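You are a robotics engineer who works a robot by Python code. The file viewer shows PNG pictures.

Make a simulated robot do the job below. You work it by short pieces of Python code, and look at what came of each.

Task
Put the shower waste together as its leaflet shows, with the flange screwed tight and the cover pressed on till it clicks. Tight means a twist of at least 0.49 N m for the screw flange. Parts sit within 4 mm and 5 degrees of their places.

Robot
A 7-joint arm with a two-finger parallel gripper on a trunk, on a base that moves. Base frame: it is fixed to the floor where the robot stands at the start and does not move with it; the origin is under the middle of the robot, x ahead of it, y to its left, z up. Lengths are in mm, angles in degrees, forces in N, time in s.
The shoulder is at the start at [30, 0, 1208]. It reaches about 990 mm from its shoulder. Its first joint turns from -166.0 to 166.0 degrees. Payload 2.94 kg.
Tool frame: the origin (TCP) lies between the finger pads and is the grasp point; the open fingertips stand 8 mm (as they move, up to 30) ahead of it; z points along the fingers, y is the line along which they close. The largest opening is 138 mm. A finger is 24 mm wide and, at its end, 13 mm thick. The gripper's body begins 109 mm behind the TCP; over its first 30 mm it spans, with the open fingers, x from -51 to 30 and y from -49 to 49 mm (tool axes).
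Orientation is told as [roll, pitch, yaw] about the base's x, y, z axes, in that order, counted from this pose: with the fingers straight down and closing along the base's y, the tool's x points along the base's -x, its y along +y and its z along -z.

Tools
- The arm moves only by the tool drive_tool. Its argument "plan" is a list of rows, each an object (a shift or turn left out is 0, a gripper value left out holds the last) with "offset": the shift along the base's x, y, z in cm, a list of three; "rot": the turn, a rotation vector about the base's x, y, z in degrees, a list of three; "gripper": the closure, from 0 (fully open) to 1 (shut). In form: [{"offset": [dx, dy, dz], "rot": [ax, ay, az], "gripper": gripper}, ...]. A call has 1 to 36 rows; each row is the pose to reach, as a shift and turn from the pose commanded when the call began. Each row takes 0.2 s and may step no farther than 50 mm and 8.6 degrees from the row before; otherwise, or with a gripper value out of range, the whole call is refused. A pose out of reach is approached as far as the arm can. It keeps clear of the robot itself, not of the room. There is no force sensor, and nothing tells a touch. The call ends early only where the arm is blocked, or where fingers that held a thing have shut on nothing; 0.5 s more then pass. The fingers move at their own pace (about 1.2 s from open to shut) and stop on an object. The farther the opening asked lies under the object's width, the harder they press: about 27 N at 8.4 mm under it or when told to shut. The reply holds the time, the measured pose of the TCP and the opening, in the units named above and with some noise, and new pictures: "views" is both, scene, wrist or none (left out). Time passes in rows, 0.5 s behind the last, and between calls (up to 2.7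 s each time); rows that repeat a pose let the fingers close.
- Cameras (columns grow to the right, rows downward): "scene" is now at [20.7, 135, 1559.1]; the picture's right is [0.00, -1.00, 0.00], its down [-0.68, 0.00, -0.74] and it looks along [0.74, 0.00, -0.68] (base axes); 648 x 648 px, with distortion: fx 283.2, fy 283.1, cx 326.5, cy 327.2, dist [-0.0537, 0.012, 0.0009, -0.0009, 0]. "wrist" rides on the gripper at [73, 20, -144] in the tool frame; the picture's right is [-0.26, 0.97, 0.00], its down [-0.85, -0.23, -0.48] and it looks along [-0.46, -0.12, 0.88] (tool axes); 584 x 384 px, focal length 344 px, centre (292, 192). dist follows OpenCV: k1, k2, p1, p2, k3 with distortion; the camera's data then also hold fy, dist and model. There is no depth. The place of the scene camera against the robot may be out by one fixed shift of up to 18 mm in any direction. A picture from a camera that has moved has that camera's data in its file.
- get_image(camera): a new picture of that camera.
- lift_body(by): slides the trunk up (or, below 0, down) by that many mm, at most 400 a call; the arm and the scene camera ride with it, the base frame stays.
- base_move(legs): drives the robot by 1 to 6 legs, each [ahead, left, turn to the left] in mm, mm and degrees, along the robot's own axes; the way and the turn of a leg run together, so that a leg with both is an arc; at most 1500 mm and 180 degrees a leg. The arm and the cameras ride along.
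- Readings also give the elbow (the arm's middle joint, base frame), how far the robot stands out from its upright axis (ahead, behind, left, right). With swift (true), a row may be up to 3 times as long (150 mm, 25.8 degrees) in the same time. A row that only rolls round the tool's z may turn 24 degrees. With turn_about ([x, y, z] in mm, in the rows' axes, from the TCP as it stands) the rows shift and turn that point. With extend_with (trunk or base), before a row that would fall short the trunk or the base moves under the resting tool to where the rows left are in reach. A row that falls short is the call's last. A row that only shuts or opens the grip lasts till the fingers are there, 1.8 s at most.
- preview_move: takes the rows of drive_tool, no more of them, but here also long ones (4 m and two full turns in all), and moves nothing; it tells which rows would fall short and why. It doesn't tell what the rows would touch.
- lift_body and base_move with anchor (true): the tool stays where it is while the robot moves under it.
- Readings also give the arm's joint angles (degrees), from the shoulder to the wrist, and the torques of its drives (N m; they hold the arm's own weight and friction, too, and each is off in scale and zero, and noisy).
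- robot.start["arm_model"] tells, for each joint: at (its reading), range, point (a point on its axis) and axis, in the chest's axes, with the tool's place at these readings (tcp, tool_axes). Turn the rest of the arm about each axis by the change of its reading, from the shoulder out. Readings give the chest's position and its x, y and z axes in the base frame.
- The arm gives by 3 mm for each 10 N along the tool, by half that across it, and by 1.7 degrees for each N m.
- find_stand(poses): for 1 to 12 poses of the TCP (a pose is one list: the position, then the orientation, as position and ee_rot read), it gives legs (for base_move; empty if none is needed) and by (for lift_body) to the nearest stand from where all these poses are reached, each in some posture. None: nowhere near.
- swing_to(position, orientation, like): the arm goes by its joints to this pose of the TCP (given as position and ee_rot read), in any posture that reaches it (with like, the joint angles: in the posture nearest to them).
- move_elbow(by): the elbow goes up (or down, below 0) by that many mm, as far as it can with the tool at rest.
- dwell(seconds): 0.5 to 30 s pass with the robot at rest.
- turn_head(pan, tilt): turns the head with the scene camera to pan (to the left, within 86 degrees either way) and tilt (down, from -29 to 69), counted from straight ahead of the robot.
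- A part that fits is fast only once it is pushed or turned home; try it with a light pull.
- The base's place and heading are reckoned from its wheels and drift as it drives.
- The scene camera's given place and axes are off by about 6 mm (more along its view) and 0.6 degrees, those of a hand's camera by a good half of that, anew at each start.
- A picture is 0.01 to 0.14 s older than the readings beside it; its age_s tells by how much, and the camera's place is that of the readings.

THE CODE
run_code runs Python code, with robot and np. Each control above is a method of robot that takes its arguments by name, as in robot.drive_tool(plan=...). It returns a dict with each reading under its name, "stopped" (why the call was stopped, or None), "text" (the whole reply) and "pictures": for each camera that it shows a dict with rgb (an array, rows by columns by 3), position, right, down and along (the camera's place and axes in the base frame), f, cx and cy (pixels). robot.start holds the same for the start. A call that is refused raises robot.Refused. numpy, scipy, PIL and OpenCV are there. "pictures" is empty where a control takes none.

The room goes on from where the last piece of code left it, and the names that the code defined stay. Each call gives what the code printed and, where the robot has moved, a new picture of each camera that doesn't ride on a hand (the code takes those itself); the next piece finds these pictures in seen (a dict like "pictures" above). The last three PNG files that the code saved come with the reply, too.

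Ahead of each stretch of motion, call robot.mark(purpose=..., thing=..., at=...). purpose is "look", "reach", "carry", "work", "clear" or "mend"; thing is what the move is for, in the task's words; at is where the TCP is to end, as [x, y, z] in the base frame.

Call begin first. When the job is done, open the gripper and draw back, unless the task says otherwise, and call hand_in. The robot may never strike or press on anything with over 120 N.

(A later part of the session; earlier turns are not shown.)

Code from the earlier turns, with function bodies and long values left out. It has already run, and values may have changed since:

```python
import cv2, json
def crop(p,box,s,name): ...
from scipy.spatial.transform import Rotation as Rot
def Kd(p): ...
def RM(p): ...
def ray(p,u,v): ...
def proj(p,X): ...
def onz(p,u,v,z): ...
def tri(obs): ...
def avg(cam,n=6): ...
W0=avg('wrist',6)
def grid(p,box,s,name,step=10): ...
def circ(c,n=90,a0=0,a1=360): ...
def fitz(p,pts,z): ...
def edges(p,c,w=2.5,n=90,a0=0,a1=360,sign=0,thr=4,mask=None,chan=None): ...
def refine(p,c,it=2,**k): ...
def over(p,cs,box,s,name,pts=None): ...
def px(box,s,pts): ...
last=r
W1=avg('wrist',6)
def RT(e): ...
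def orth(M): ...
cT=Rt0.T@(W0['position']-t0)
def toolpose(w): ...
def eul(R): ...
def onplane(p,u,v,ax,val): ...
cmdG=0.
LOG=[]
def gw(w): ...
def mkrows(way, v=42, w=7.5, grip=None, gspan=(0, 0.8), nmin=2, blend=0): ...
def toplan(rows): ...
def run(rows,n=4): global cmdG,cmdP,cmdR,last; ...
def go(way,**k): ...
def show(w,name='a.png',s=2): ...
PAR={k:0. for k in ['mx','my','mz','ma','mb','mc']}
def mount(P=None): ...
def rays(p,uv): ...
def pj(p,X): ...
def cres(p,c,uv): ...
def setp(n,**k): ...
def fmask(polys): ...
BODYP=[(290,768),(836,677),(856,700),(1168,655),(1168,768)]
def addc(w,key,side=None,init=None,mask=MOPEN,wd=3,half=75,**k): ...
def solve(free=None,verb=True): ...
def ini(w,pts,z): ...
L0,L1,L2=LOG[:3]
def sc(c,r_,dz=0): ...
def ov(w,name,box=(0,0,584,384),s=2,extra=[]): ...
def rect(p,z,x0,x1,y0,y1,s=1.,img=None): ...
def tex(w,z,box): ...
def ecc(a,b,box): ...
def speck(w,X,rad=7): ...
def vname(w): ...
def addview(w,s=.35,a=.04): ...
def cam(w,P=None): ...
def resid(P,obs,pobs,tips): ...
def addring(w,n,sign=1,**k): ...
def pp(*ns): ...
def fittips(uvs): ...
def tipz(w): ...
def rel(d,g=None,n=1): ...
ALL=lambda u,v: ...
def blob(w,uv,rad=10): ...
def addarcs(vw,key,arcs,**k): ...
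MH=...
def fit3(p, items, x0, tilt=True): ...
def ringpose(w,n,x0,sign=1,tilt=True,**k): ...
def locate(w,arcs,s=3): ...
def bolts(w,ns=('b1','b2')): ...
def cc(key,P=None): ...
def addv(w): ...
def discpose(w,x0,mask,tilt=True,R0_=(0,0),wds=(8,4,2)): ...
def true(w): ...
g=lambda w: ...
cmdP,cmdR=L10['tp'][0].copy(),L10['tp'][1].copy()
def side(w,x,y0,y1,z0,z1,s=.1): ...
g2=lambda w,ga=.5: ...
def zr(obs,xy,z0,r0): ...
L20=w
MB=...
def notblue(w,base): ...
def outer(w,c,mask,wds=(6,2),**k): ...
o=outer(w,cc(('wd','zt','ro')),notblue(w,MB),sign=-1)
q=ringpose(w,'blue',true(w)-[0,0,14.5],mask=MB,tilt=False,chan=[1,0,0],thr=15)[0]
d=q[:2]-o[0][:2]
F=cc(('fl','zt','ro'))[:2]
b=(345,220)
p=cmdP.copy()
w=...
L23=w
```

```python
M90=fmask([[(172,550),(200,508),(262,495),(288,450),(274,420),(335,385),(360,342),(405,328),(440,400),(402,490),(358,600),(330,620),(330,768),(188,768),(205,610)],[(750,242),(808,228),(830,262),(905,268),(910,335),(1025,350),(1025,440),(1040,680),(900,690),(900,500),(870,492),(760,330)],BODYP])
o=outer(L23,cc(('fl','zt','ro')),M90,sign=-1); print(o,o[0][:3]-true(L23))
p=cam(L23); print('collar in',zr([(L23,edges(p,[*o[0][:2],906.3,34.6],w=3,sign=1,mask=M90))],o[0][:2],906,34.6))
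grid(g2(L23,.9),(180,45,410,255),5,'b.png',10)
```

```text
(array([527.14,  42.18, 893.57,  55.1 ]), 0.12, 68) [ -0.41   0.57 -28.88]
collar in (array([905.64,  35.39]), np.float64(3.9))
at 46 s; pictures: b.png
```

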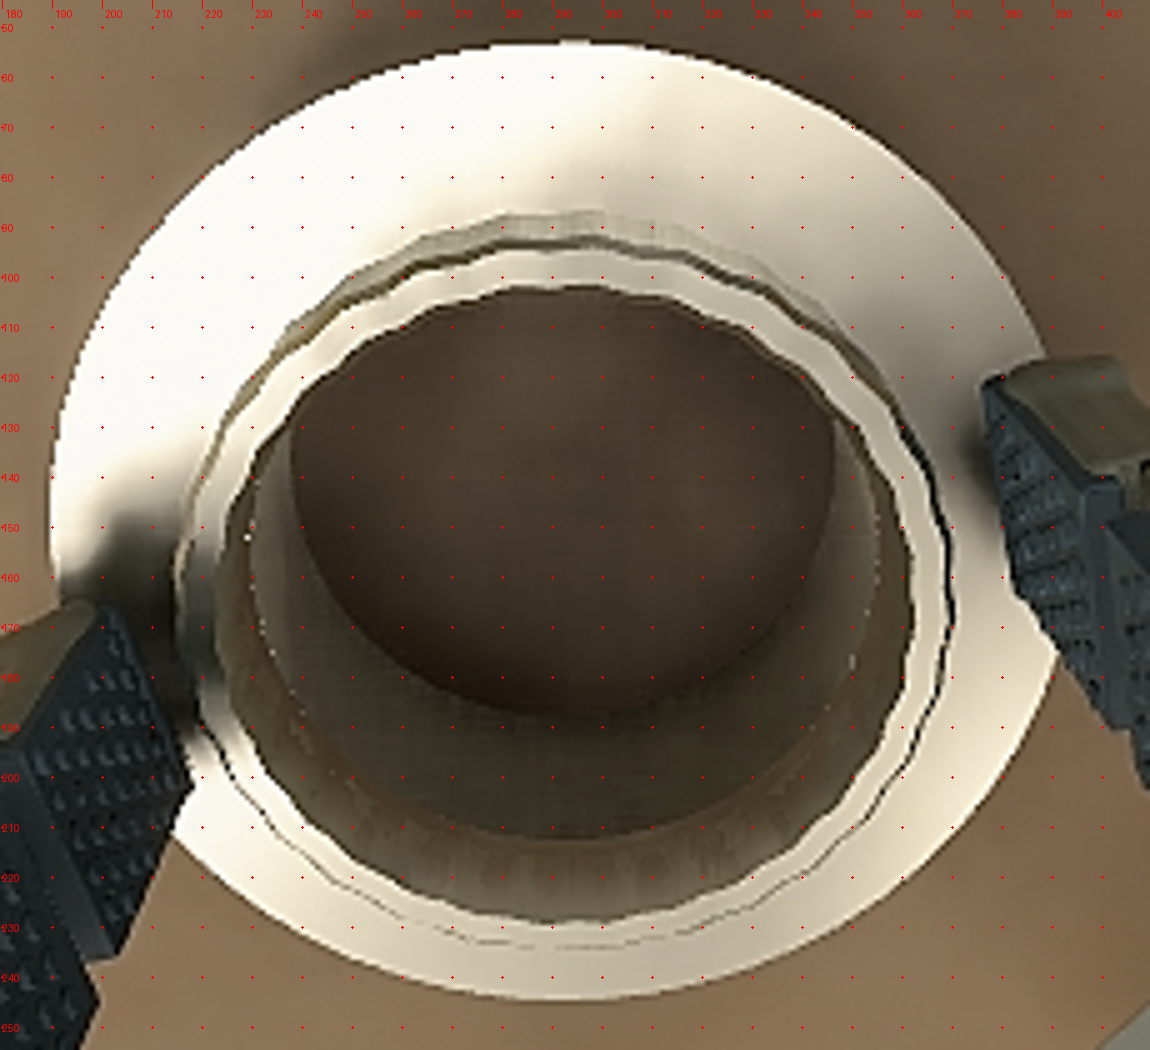

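```python
w=run(rel([-.4,.5,-1.0],gw(62),2)); L24=w; cam(w)
M78=fmask([[(205,535),(235,495),(290,480),(320,440),(305,410),(365,375),(385,332),(432,318),(466,392),(432,480),(392,585),(365,610),(355,768),(208,768),(238,590)],[(722,245),(780,232),(800,264),(868,270),(872,338),(972,350),(975,440),(1020,680),(880,695),(850,500),(828,492),(733,332)],BODYP])
o=outer(w,o[0],M78,sign=-1); dF=o[0][:3]-true(w); print(o,dF); show(w,'b.png')
assert 74<w['width']<81
robot.mark(purpose='carry',thing='screw flange',at=[600.2,-142,995])
p=cmdP.copy()
w=go([(p+[0,0,50],140),([545,2,1040],140),([590,-116,1052],140),([600.2,-142.3,1035],140)],v=34); L25=w; addv(w); show(w)
```

```text
# 24 rows 2 stopped None cmd [529.41  41.26 921.3 ] [  0.   0. 140.] 
  is [527.45  44.37 923.18] [ -0.03   0.01 140.3 ] read [529.3, 41.3, 923.1] w 78.4 
  q [-12.7, 25.0, 6.0, 138.3, -8.7, 17.1, -113.9] tq [0.27, -9.93, 0.04, -2.82, -0.01, 0.22, -0.05] chest [198.0, -57.4, 1207.3]
(array([527.62,  44.43, 894.02,  55.1 ]), 0.16, 64) [  0.17   0.06 -29.16]
# 25 rows 11 stopped None cmd [ 600.2 -142.3 1035. ] [  0.   0. 140.] 
  is [ 598.33 -140.88 1035.61] [  0.12   0.1  139.8 ] read [599.7, -143.9, 1035.8] w 78.4 
  q [13.6, 14.6, 0.8, 124.0, -0.4, 41.3, -152.4] tq [-0.05, -11.43, -0.5, -5.96, -0.1, -0.09, -0.06] chest [198.1, -57.4, 1207.3]
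at 50 s; pictures: scene, b.png, a.png
```

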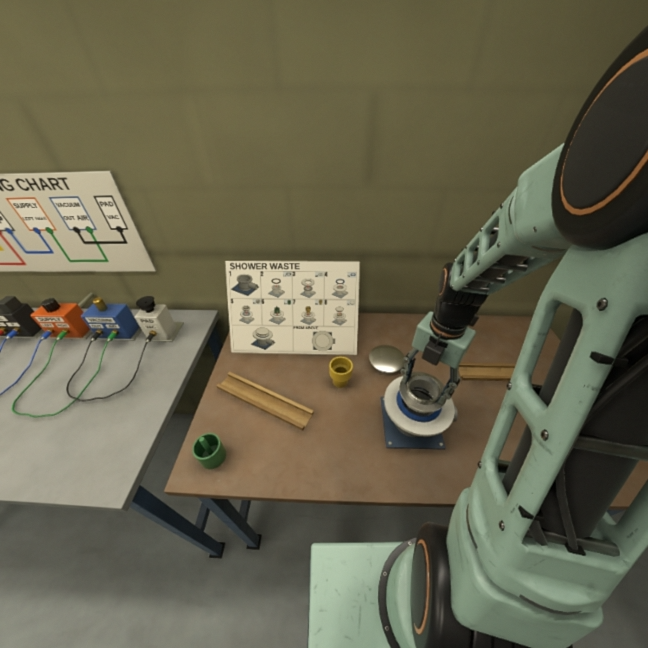

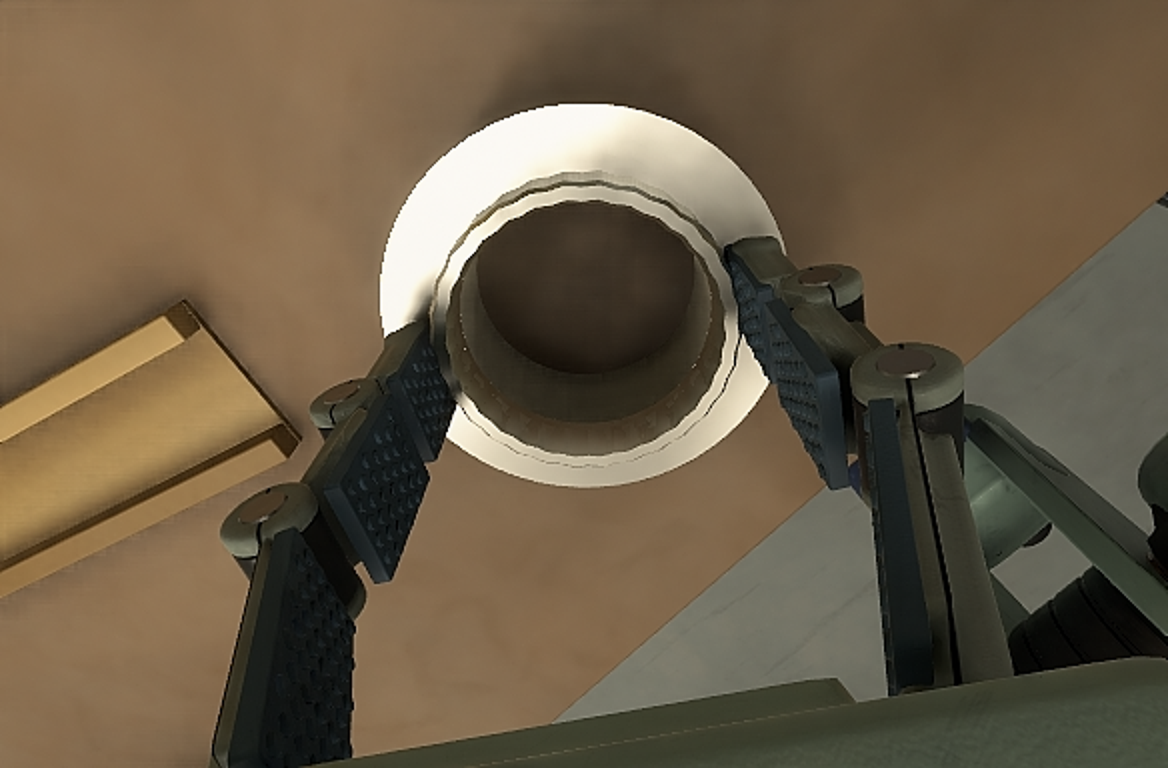

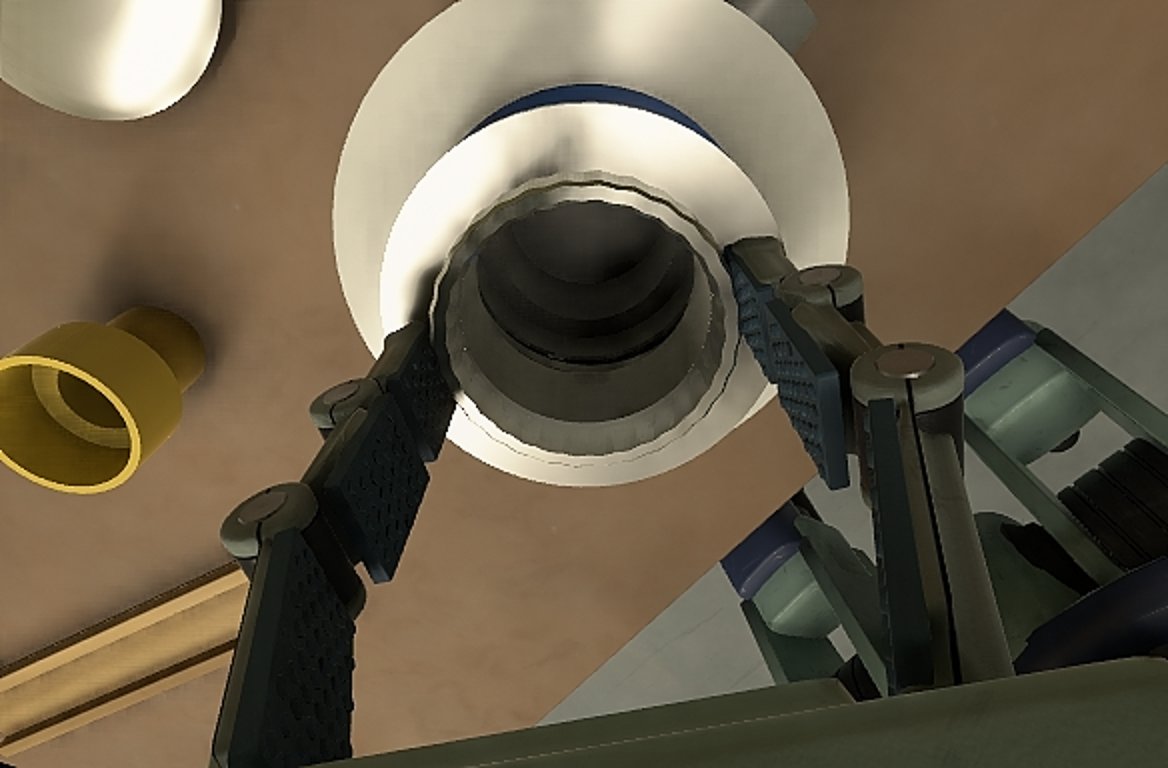

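```python
D=np.array([toolpose(l)[1].T@(np.array(l['rd']['position'])-toolpose(l)[0]) for l in LOG]); print(D.mean(0),D.std(0))
E=np.array([Rot.from_matrix(toolpose(l)[1].T@RT(l['rd']['ee_rot'])).as_rotvec(degrees=True) for l in LOG]); print(E.mean(0),E.std(0))
cT=cT-D.mean(0)
for k,d in zip(('mx','my','mz'),D.mean(0)): PAR[k]+=d
for l in LOG+[W0,W1]: l['tp']=toolpose(l)
def notin(w,base,cs):
    m=np.zeros((384,584),np.uint8)
    for c in cs: cv2.fillPoly(m,[pj(cam(w),circ(c)).round().astype(np.int32)],1)
    return lambda u,v: base(u,v) and not m[int(v),int(u)]
m=notin(L25,M78,[[*(true(L25)+dF),59]])
for wd in(7,2):
    addc(L25,('wd','zt','ro'),mask=m,sign=-1,wd=wd); addc(L25,('yel','zt','ro'),mask=m,sign=-1,wd=min(wd,4)); addc(L23,('fl','zt','ro'),mask=M90,sign=-1,wd=wd)
    addc(L25,('body','zf','rl'),'far',half=50,mask=M78,sign=-1,wd=3,thr=2)
    solve(verb=False)
pp('mx','my','mz','ma','mb','mc','body','rb','wd','tab','fl','yel')
print({k[:-2]:[round(PAR[k[:-1]+a],1) for a in 'xyz'] for k in PAR if k[0]=='v' and k[-1]=='x'})
def flpose(w,x0,mask=M78):
    p=cam(w); x=np.array(x0,float)
    for wd in(4,2):
        az=np.degrees(np.arctan2(x[1]-p['position'][1],x[0]-p['position'][0]))
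        e=np.vstack([edges(p,[*x[:3],PAR['fl.ro']],w=wd,mask=mask,sign=-1,a0=az+a,a1=az+b_,n=25,thr=15) for a,b_ in((-60,60),(110,250))])
        q,er=fit3(p,[(0,PAR['fl.ro'],e)],x[:3]); x=q[:3]
    return q,er
print(flpose(L25,true(L25)+dF),true(L25)); print(flpose(L24,true(L24)+dF),true(L24))
```

```text
[ 1.46 -0.16  0.04] [1.16 0.8  0.75]
[-0.    0.02  0.04] [0.09 0.08 0.09]
mx=-2.11; my=-1.70; mz=1.31; ma=0.03; mb=0.37; mc=-0.22; body.x=599.22; body.y=-142.36; body.zt=942.84; body.ro=57.86; body.ri=41.21; fl.x=528.86; fl.y=40.84; fl.zt=894.27; fl.ro=54.99; yel.x=734.03; yel.y=43.60; yel.zt=938.16; yel.ro=32.96; yel.ri=29.00; tab.z=857.85; fl.bias=-0.06; rb.x=599.05; rb.y=-142.43; wd.x=598.42; wd.y=-143.81; wd.zt=956.68; body.zl=925.75; body.zf=884.28; body.rl=32.59
{'v0': [np.float64(0.2), np.float64(-2.1), np.float64(-0.8)], 'v1': [np.float64(-0.3), np.float64(-0.8), np.float64(-0.3)], 'v2': [np.float64(-0.1), np.float64(-0.7), np.float64(0.7)], 'vW1': [np.float64(0.8), np.float64(1.1), np.float64(0.3)], 'v3': [np.float64(0.6), np.float64(0.3), np.float64(-0.1)], 'v5': [np.float64(-0.9), np.float64(0.5), np.float64(-0.0)], 'v6': [np.float64(1.1), np.float64(1.4), np.float64(-0.0)], 'v7': [np.float64(0.5), np.float64(0.6), np.float64(-0.5)], 'v8': [np.float64(0.2), np.float64(2.4), np.float64(-0.1)], 'v9': [np.float64(-0.1), np.float64(1.4), np.float64(-0.1)], 'v10': [np.float64(-0.0), np.float64(0.0), np.float64(0.0)], 'v11': [np.float64(-0.0), np.float64(-0.0), np.float64(0.0)], 'v12': [np.float64(-0.0), np.float64(-0.0), np.float64(-0.0)], 'v13': [np.float64(-0.0), np.float64(0.0), np.float64(0.0)], 'v15': [np.float64(0.4), np.float64(-0.1), np.float64(0.1)], 'v16': [np.float64(1.5), np.float64(-0.4), np.float64(-0.5)], 'v17': [np.float64(1.9), np.float64(1.4),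 np.float64(0.1)], 'v18': [np.float64(0.0), np.float64(0.0), np.float64(-0.0)], 'v20': [np.float64(-0.7), np.float64(-0.5), np.float64(0.5)], 'v23': [np.float64(0.5), np.float64(-0.5), np.float64(0.5)], 'v25': [np.float64(-0.2), np.float64(-0.5), np.float64(-0.2)]}
(array([ 599.56, -142.34, 1006.1 ,   -0.03,    0.22]), 0.25) [ 599.37 -142.2  1035.34]
(array([528.87,  43.54, 894.3 ,  -0.19,   0.03]), 0.11) [528.67  43.56 923.14]
at 50 s; pictures: none, as the robot has not moved
```

```python
def stat(w,mask=M78):
    cam(w); q,e=flpose(w,true(w)+dF,mask); o=outer(w,cc(('wd','zt','ro')),notin(w,mask,[[*q[:3],60]]),sign=-1)
    print('flange-disc',q[:3]-o[0][:3],'tilt',q[3:],e,'flange-tcp',q[:3]-true(w),'disc',o); return q,o
p=cmdP.copy()
w=go([(p+[-.5,-.3,-7],140),(p+[-.5,-.3,-36],140)],v=9); stat(w); show(w)
```

```text
# 26 rows 7 stopped None cmd [ 599.7 -142.6  999. ] [  0.   0. 140.] 
  is [ 598.05 -141.39 1003.01] [  0.08  -0.   139.95] read [599.0, -142.4, 1003.3] w 78.4 
  q [13.8, 18.8, 1.0, 125.2, -0.6, 36.1, -152.2] tq [-0.67, -8.83, -0.47, -4.03, -0.18, -0.37, 0.1] chest [196.7, -57.8, 1207.2]
flange-disc [ 0.73  1.53 17.53] tilt [ 0.   -0.11] 0.12 flange-tcp [  0.11  -0.07 -29.19] disc (array([ 597.43, -143.  ,  956.28,   84.75]), 0.11, 55)
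at 51 s; pictures: scene, a.png
```

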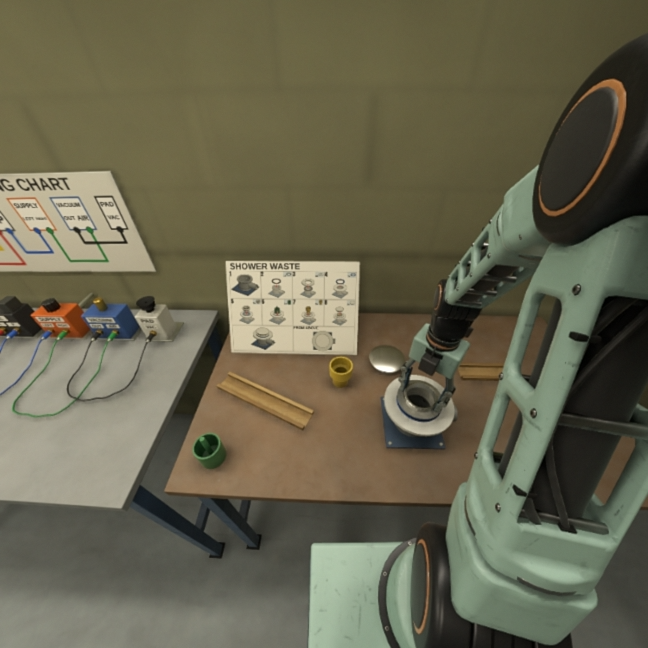

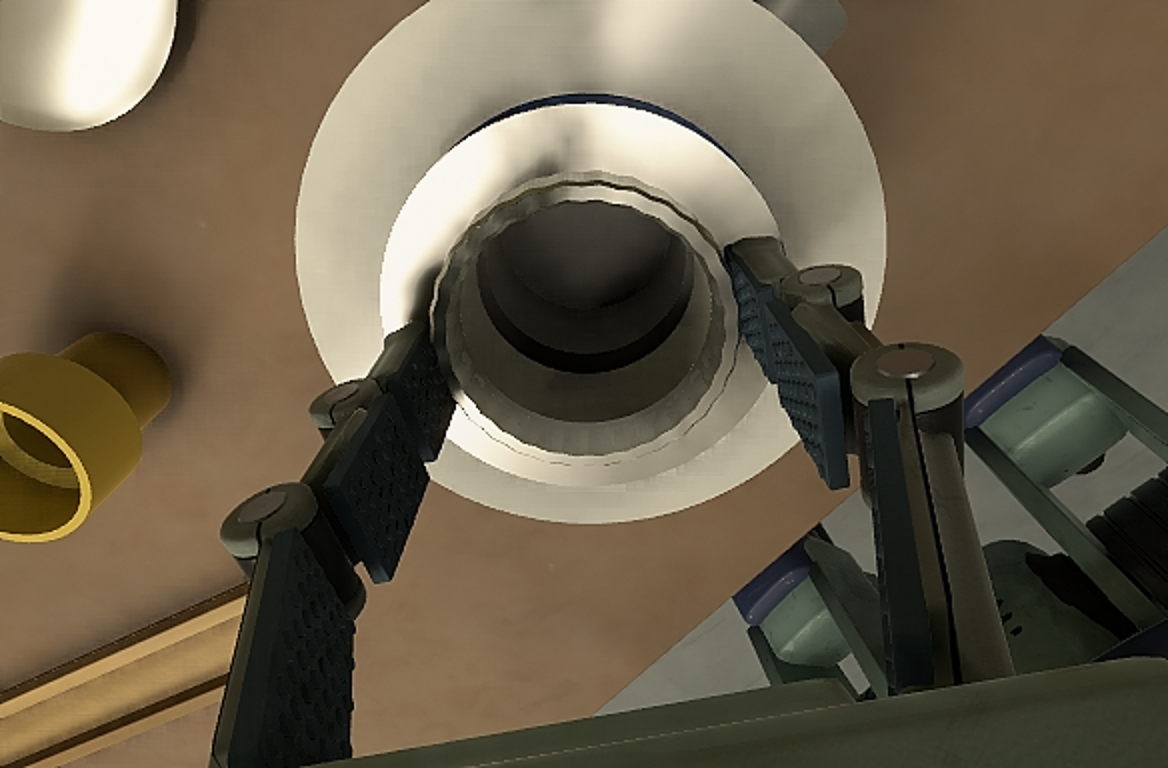

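```python
YAW=140.
def turn(deg,dz,rate=18,dxy=(0,0),hold=0,g=None):
    global YAW
    n=max(1,int(np.ceil(abs(deg)/rate)))
    while True:
        k=np.arange(n)+.5; sp=np.minimum(1,np.minimum(k/1.2,(n-k)/1.2)); sp/=sp.sum()
        if sp.max()*abs(deg)<=rate: break
        n+=1
    rows=[(cmdP+np.array([dxy[0],dxy[1],dz])*s,RT([0,0,YAW+deg*s]),cmdG if g is None else g) for s in np.cumsum(sp)]
    rows+=[rows[-1]]*hold
    w=run(rows); YAW+=deg; print('  yaw lag',(eul(toolpose(w)[1])[2]-YAW+180)%360-180,last.get('joints allow a turn about the tool\'s z of')); return w
robot.mark(purpose='work',thing='screw flange',at=[599.7,-142.6,992])
w=turn(-120,-1.0); stat(w); show(w)
```

```text
# 27 rows 8 stopped None cmd [ 599.7 -142.6  998. ] [ 0.  0. 20.] 
  is [ 598.87 -143.   1003.3 ] [-0.07 -0.03 20.21] read [599.3, -143.2, 1002.2] w 78.4 
  q [-9.6, 20.6, -25.5, 125.1, 14.6, 37.1, -46.4] tq [-0.72, -7.89, -1.62, -4.19, 0.07, -0.3, 0.1] chest [196.8, -57.8, 1206.7]
  yaw lag 0.2114222900758591 [260.0, -200.0]
Traceback (most recent call last):
  File "code51", line 14, in <module>
    w=turn(-120,-1.0); stat(w); show(w)
                       ~~~~^^^
  File "code50", line 3, in stat
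    cam(w); q,e=flpose(w,true(w)+dF,mask); o=outer(w,cc(('wd','zt','ro')),notin(w,mask,[[*q[:3],60]]),sign=-1)
                ~~~~~~^^^^^^^^^^^^^^^^^^^
  File "code49", line 22, in flpose
    e=np.vstack([edges(p,[*x[:3],PAR['fl.ro']],w=wd,mask=mask,sign=-1,a0=az+a,a1=az+b_,n=25,thr=15) for a,b_ in((-60,60),(110,250))])
ValueError: all the input array dimensions except for the concatenation axis must match exactly, but along dimension 1, the array at index 0 has size 0 and the array at index 1 has size 2
at 53 s; pictures: scene
```

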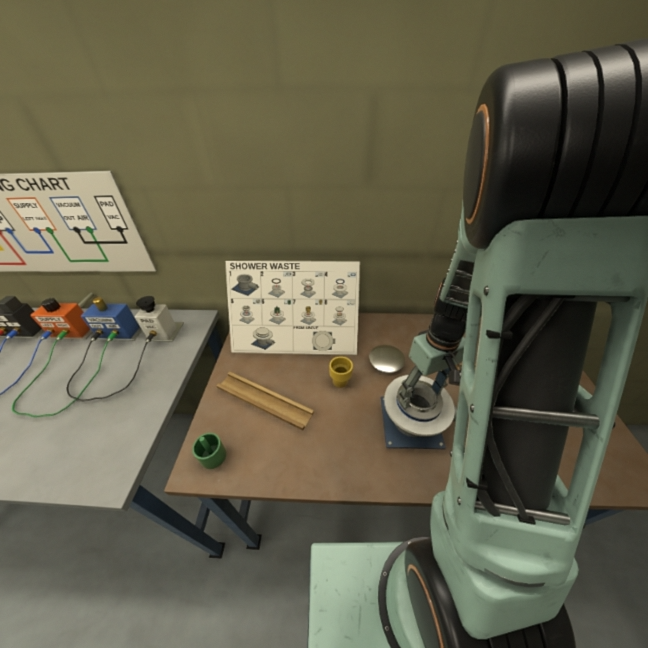

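```python
def flpose(w,x0,mask=M78):
    p=cam(w); x=np.array(x0,float)
    for wd in(3,2):
        az=np.degrees(np.arctan2(x[1]-p['position'][1],x[0]-p['position'][0]))
        e=edges(p,[*x[:3],PAR['fl.ro']],w=wd,mask=mask,sign=0,thr=10)
        q,er=fit3(p,[(0,PAR['fl.ro'],e)],x[:3]); x=q[:3]
    return q,er
w=LOG[-1]; show(w); stat(w)
S=avg('scene',6); crop(S,(375,360,470,455),10,'b.png')
```

```text
flange-disc [ 0.86  1.45 16.37] tilt [ 0.   -0.14] 0.13 flange-tcp [ -0.12  -0.09 -29.33] disc (array([ 597.88, -144.53,  957.6 ,   84.75]), 0.11, 54)
at 53 s; pictures: a.png, b.png
```

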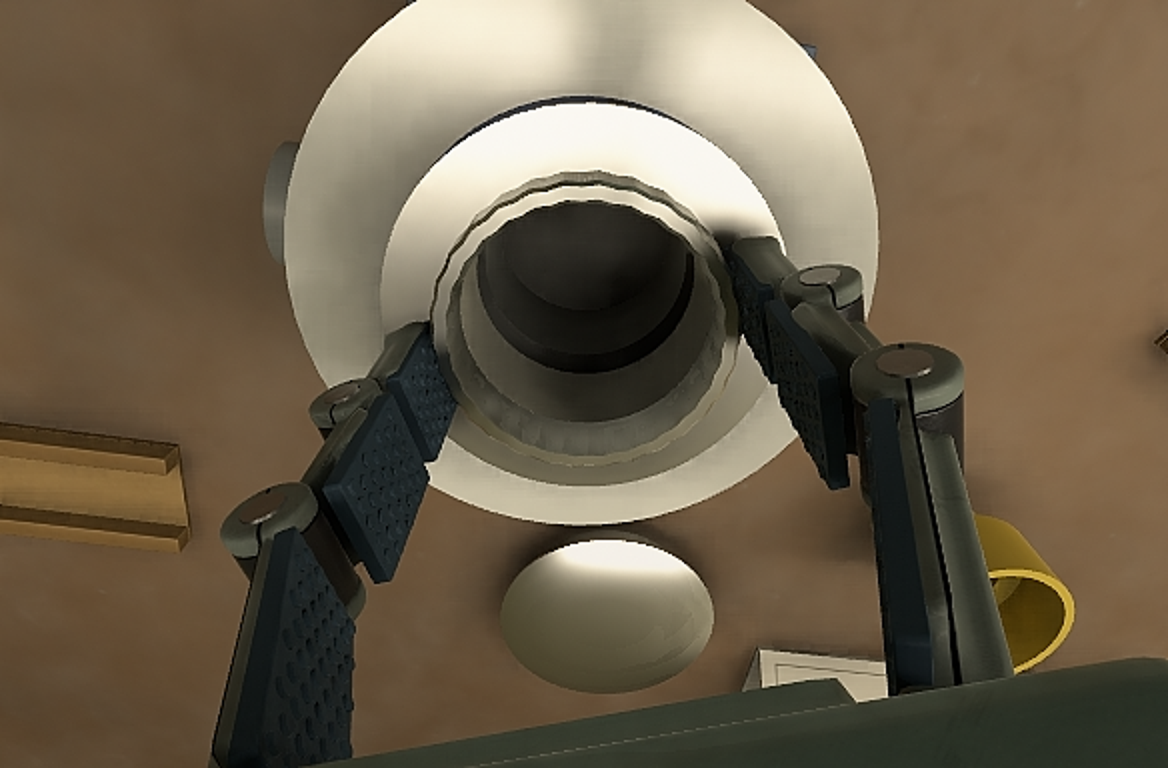

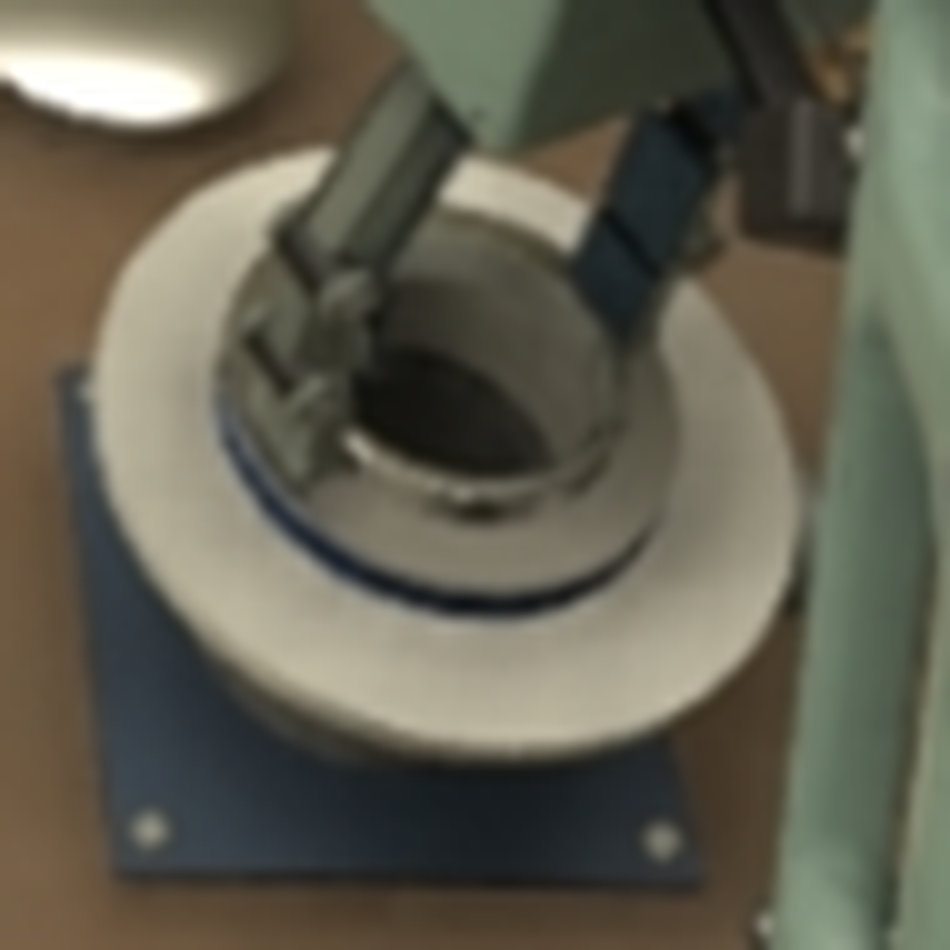

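```python
w=turn(-185,-1.2,rate=22); stat(w); show(w)
```

```text
# 28 rows 10 stopped None cmd [ 599.7 -142.6  996.8] [   0.    0. -165.] 
  is [ 599.13 -141.85 1001.29] [   0.18    0.06 -164.81] read [598.6, -143.5, 1000.0] w 78.4 
  q [-43.0, 38.9, -68.4, 125.4, 49.6, 50.1, 108.0] tq [-0.89, -7.83, -4.07, -2.97, 0.29, -0.13, 0.05] chest [196.8, -57.5, 1206.1]
  yaw lag 0.19115208686383767 [80.0, -360.0]
flange-disc [ 0.67  1.47 14.83] tilt [-0.16  0.11] 0.15 flange-tcp [  0.2   -0.05 -29.32] disc (array([ 598.66, -143.37,  957.14,   84.75]), 0.14, 57)
at 56 s; pictures: scene, a.png
```

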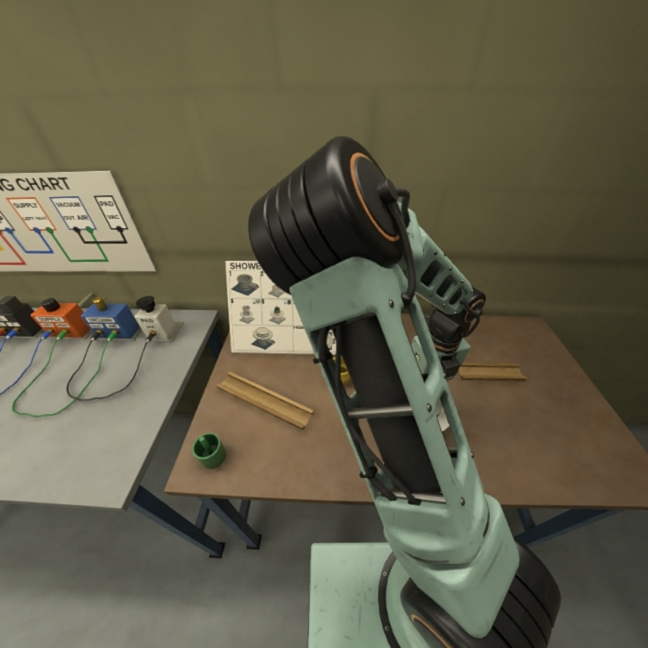

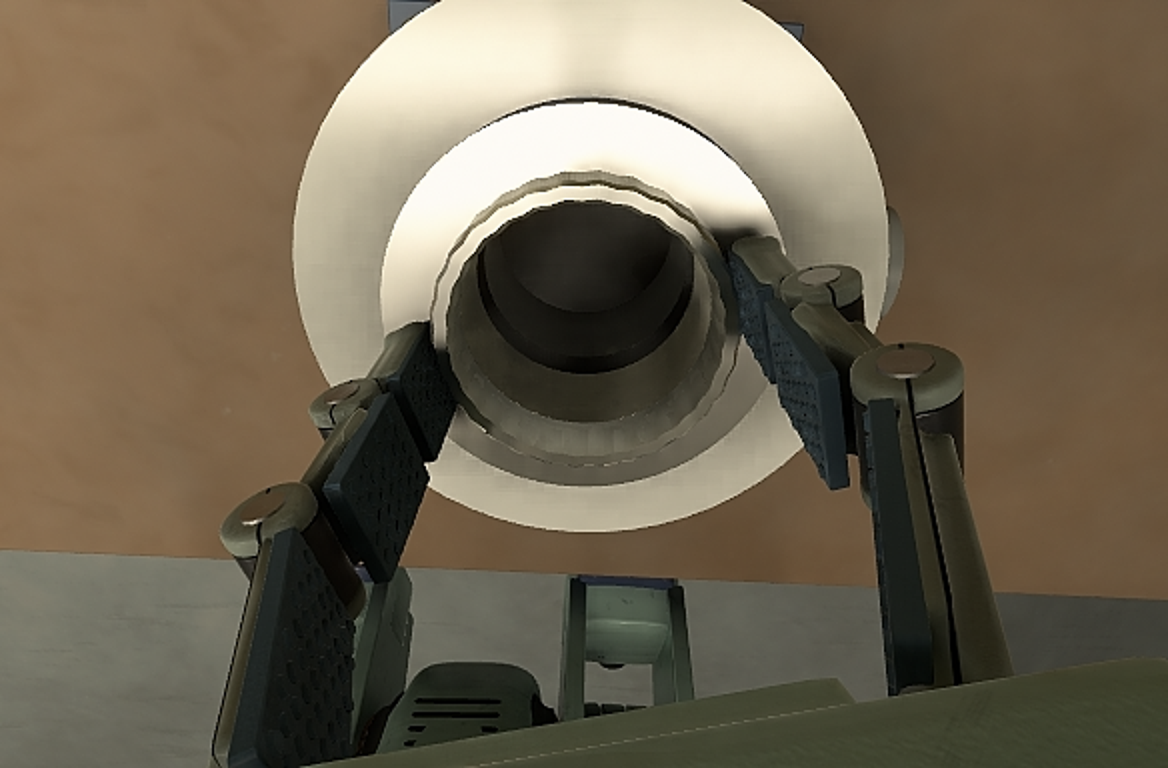

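```python
def trows(p0,y0,deg,dz,g,rate=23):
    n=max(1,int(np.ceil(abs(deg)/rate)))
    while True:
        k=np.arange(n)+.5; sp=np.minimum(1,np.minimum(k/1.2,(n-k)/1.2)); sp/=sp.sum()
        if sp.max()*abs(deg)<=rate: break
        n+=1
    return [(p0+np.array([0,0,dz])*s,RT([0,0,y0+deg*s]),g) for s in np.cumsum(sp)]
def rewind(to,zc):
    global YAW
    robot.mark(purpose='reach',thing='screw flange',at=[cmdP[0],cmdP[1],zc])
    p=np.array([cmdP[0],cmdP[1],zc])
    rows=[(p,cmdR,gw(91)),(p,cmdR,gw(91))]+trows(p,YAW,to-YAW,0,gw(91))
    w=run(rows); YAW=to; return w
w=turn(-45,0.8,rate=22); stat(w)
w=rewind(150,999.3); stat(w,M90); show(w)
```

```text
# 29 rows 4 stopped None cmd [ 599.7 -142.6  997.6] [  0.   0. 150.] 
  is [ 599.09 -141.7  1001.57] [  0.22   0.22 150.17] read [598.7, -143.2, 999.6] w 78.4 
  q [-46.9, 47.2, -75.9, 125.5, 57.8, 57.1, 146.4] tq [-0.33, -8.4, -6.02, -2.95, -0.11, -0.31, 0.08] chest [197.1, -57.3, 1206.6]
  yaw lag 0.16732459810100409 [30.0, -360.0]
flange-disc [ 0.82  1.63 14.95] tilt [-0.44 -0.15] 0.16 flange-tcp [  0.26  -0.16 -28.95] disc (array([ 598.54, -143.5 ,  957.67,   84.75]), 0.14, 56)
# 30 rows 19 stopped None cmd [ 599.7 -142.6  999.3] [  0.   0. 150.] 
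  is [ 600.21 -139.65 1001.07] [  0.19   0.08 150.18] read [599.2, -142.9, 1000.6] w 90.8 
  q [14.8, 18.9, 2.4, 125.4, -1.8, 35.6, -161.2] tq [-0.3, -11.53, -0.57, -5.22, 0.0, -0.02, 0.06] chest [197.1, -57.1, 1207.5]
flange-disc [ 0.78  1.47 14.63] tilt [0.01 0.17] 0.24 flange-tcp [ -0.12  -0.51 -28.95] disc (array([ 599.31, -141.62,  957.49,   84.75]), 0.12, 57)
at 61 s; pictures: scene, a.png
```

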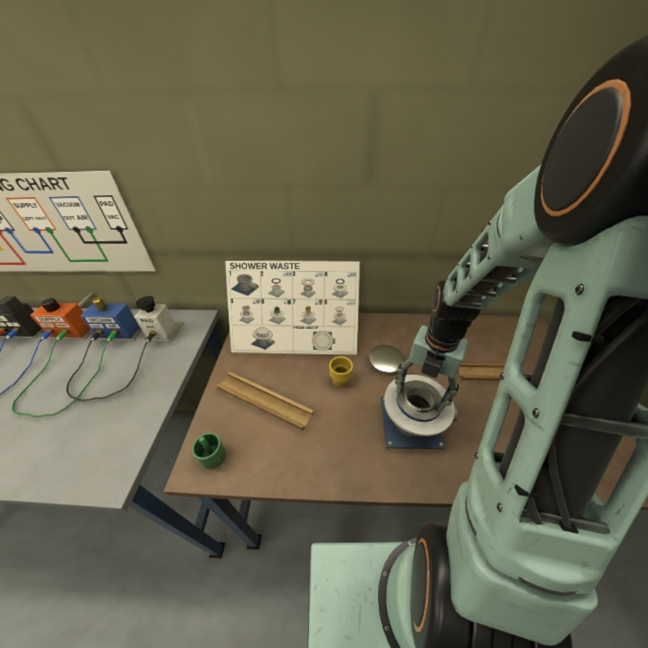

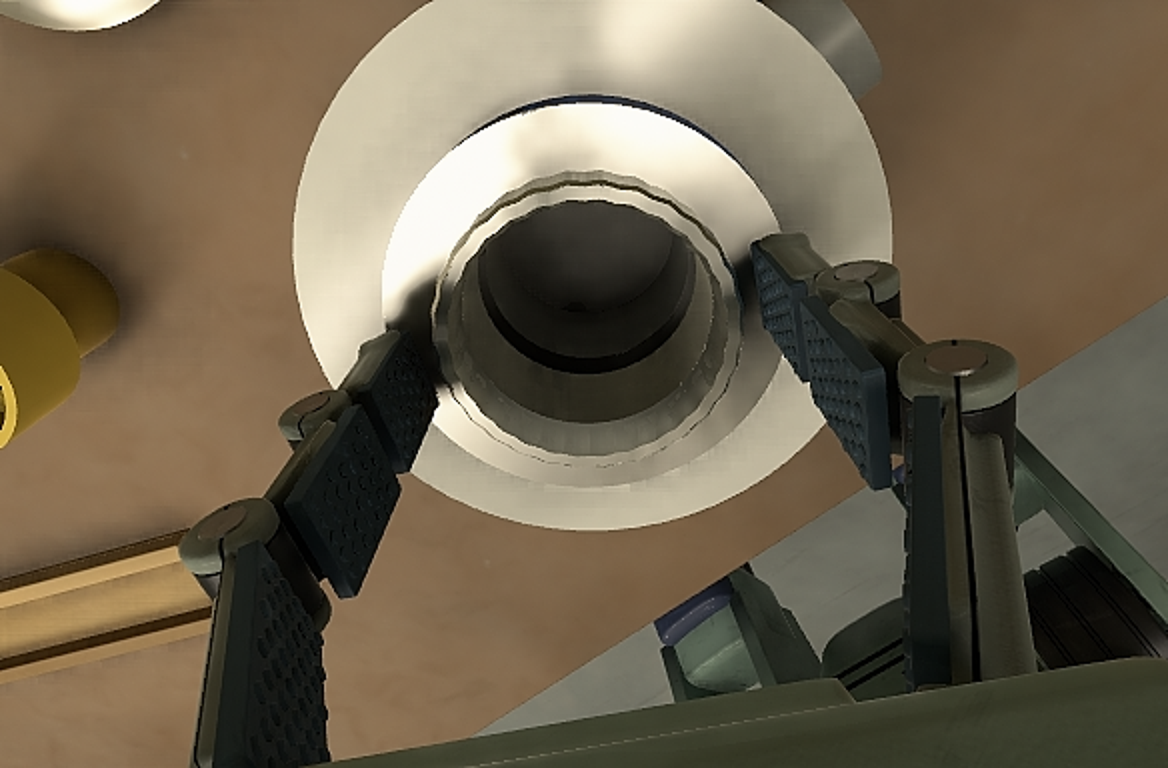

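```python
def stroke(deg,dz,rate=23):
    global YAW
    robot.mark(purpose='work',thing='screw flange',at=list(cmdP+[0,0,dz]))
    rows=[(cmdP.copy(),cmdR,gw(62))]+trows(cmdP.copy(),YAW,deg,dz,gw(62),rate)
    w=run(rows); YAW+=deg; print('  yaw lag',(eul(toolpose(w)[1])[2]-YAW+180)%360-180); return w
w=stroke(-360,-3.6); q,o=stat(w); show(w,'b.png'); gap=q[2]-o[0][2]
if abs(last['joint torques'][6])<.25 and 10.5<gap<12.6:
    w=rewind(150,996.3); stat(w,M90); show(w)
```

```text
# 31 rows 18 stopped None cmd [ 599.7 -142.6  995.7] [  0.   0. 150.] 
  is [ 599.13 -141.21  997.01] [ -0.09   0.21 149.97] read [598.7, -142.1, 997.7] w 78.3 
  q [-46.6, 47.6, -75.5, 125.6, 58.5, 57.1, 146.1] tq [-1.15, -9.71, -6.14, -5.26, 0.75, -0.25, 0.13] chest [197.4, -56.2, 1208.1]
  yaw lag -0.029606127581359942
flange-disc [ 0.68  1.52 11.71] tilt [-0.14 -0.16] 0.15 flange-tcp [  0.24  -0.03 -29.24] disc (array([ 598.69, -142.77,  956.06,   84.75]), 0.11, 57)
# 32 rows 19 stopped None cmd [ 599.7 -142.6  996.3] [  0.   0. 150.] 
  is [ 598.3  -139.56  996.81] [  0.2   -0.27 150.31] read [598.7, -142.0, 996.2] w 91.0 
  q [15.5, 19.6, 3.2, 125.3, -2.1, 35.4, -161.0] tq [-0.55, -11.72, -0.45, -4.99, 0.01, -0.1, 0.04] chest [197.9, -56.2, 1207.7]
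flange-disc [ 0.81  1.47 11.55] tilt [0.05 0.16] 0.17 flange-tcp [ -0.53  -0.46 -28.56] disc (array([ 596.96, -141.49,  956.71,   84.75]), 0.1, 57)
at 70 s; pictures: scene, b.png, a.png
```

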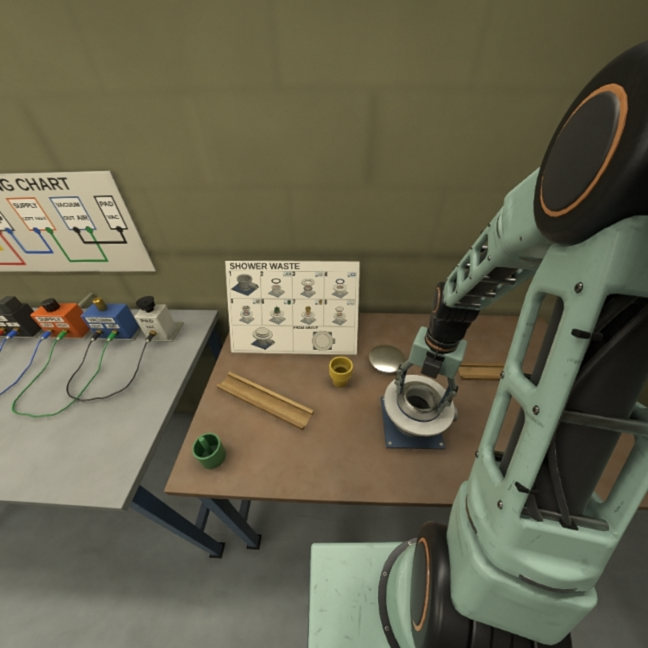

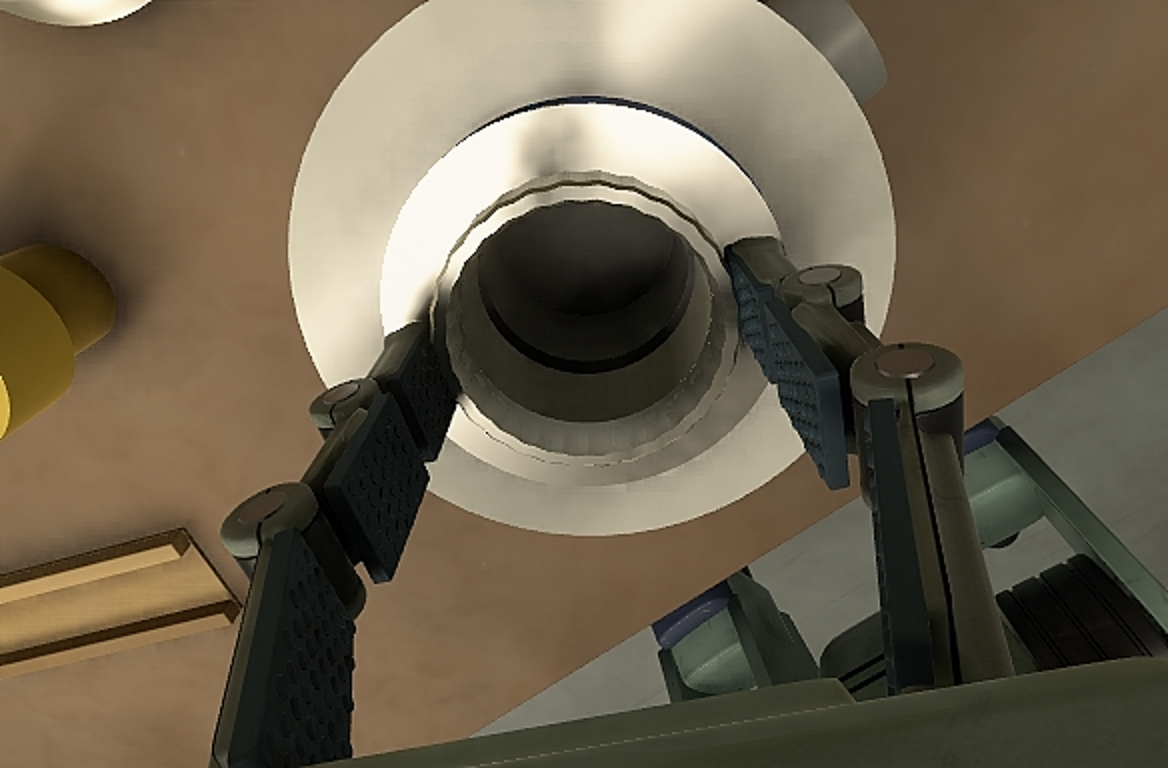

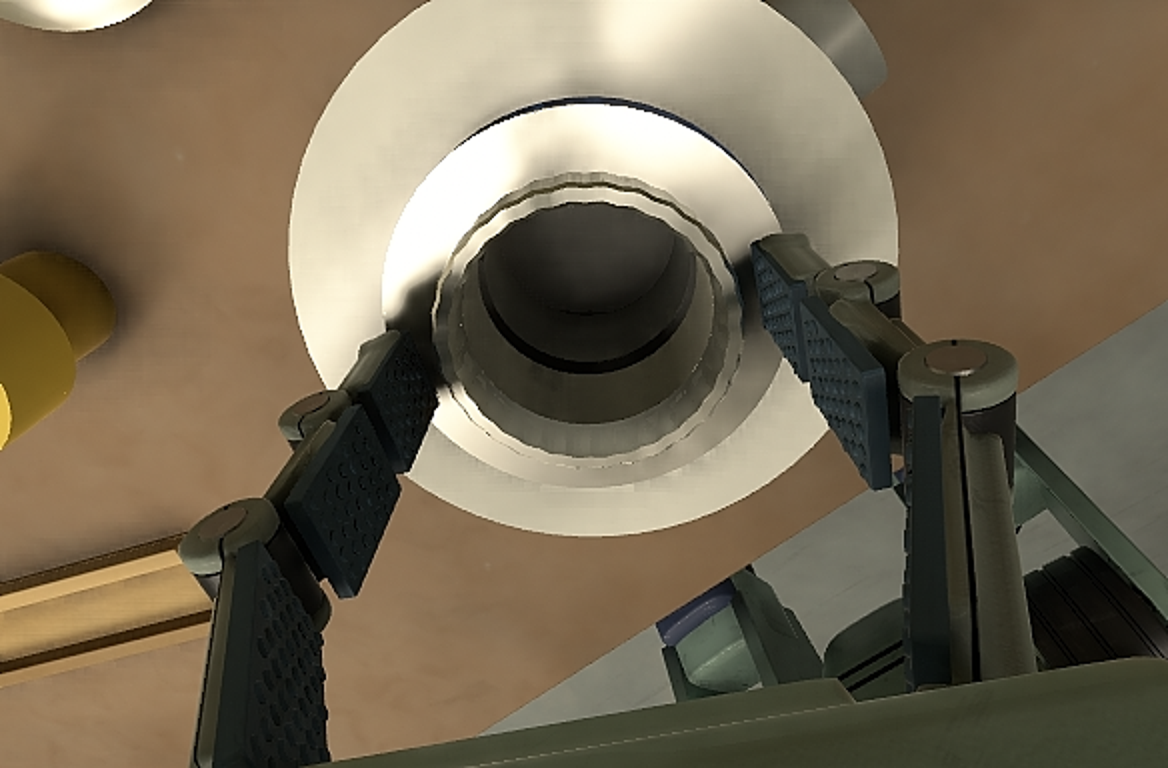

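```python
w=stroke(-350,-3.4); q,o=stat(w); show(w,'b.png')
```

```text
# 33 rows 18 stopped None cmd [ 599.7 -142.6  992.9] [  0.   0. 160.] 
  is [ 598.94 -141.43  994.67] [ -0.05   0.15 160.  ] read [598.6, -143.4, 994.3] w 78.5 
  q [-45.8, 46.0, -73.8, 125.6, 57.3, 55.3, 137.1] tq [-0.22, -9.33, -5.87, -3.96, 0.26, 0.22, 0.12] chest [197.8, -57.1, 1207.0]
  yaw lag 0.0030741986229259055
flange-disc [0.72 1.47 8.84] tilt [ 0.04 -0.12] 0.16 flange-tcp [ -0.14   0.14 -29.08] disc (array([ 598.08, -142.76,  956.74,   84.75]), 0.11, 58)
at 74 s; pictures: scene, b.png
```

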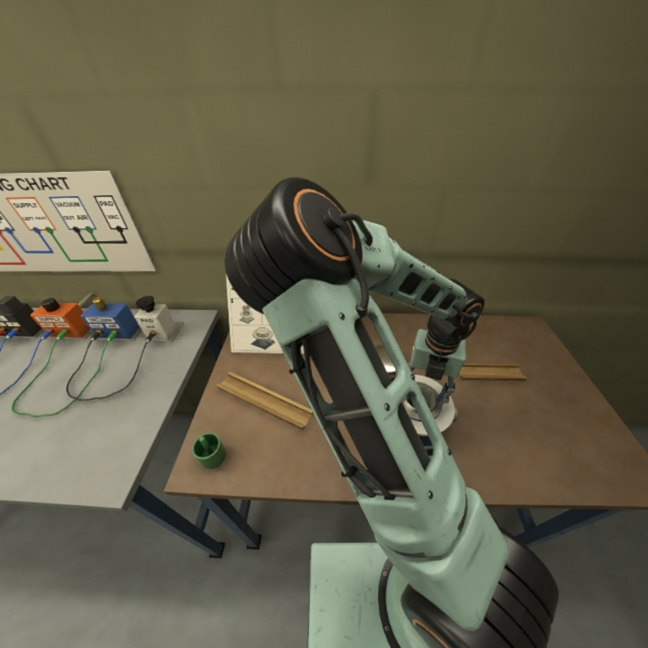

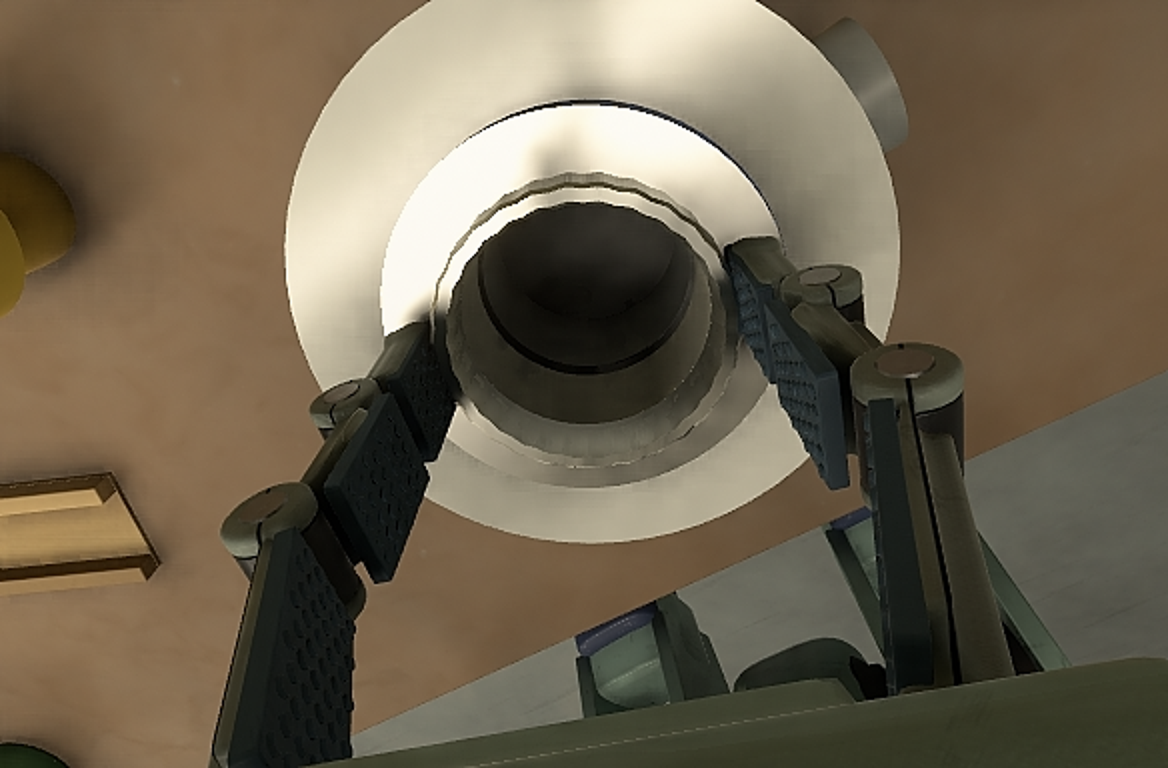

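```python
w=rewind(150,993.5); stat(w,M90)
w=stroke(-120,-1.4); q,o=stat(w)
while abs(last['joint torques'][6])<.22 and YAW>-190 and not last['stopped']:
    w=turn(-30,-.25,rate=16); q,o=stat(w)
show(w)
```

```text
# 34 rows 19 stopped None cmd [ 599.7 -142.6  993.5] [  0.   0. 150.] 
  is [ 598.3  -141.2   994.28] [  0.07  -0.05 150.15] read [598.3, -143.1, 994.3] w 90.6 
  q [16.4, 19.8, 4.0, 125.6, -2.5, 34.8, -160.8] tq [-0.5, -11.17, -0.26, -5.05, 0.02, -0.09, 0.05] chest [197.5, -57.5, 1206.5]
flange-disc [0.69 1.53 8.74] tilt [-0.06  0.02] 0.22 flange-tcp [  0.15  -0.51 -29.15] disc (array([ 597.76, -143.24,  956.39,   84.75]), 0.12, 57)
# 35 rows 8 stopped None cmd [ 599.7 -142.6  992.1] [ 0.  0. 30.] 
  is [ 599.57 -143.38  993.25] [ 0.   -0.01 31.21] read [598.8, -143.3, 993.8] w 79.2 
  q [-8.3, 21.4, -24.0, 125.6, 14.8, 35.5, -57.6] tq [0.6, -9.12, -1.73, -3.86, 0.72, 0.58, 0.8] chest [197.5, -57.5, 1206.4]
  yaw lag 1.2089568321532056
flange-disc [0.91 1.44 8.4 ] tilt [ 0.06 -0.08] 0.15 flange-tcp [ -0.18  -0.02 -29.11] disc (array([ 598.49, -144.85,  955.75,   84.75]), 0.14, 56)
at 81 s; pictures: scene, a.png
```

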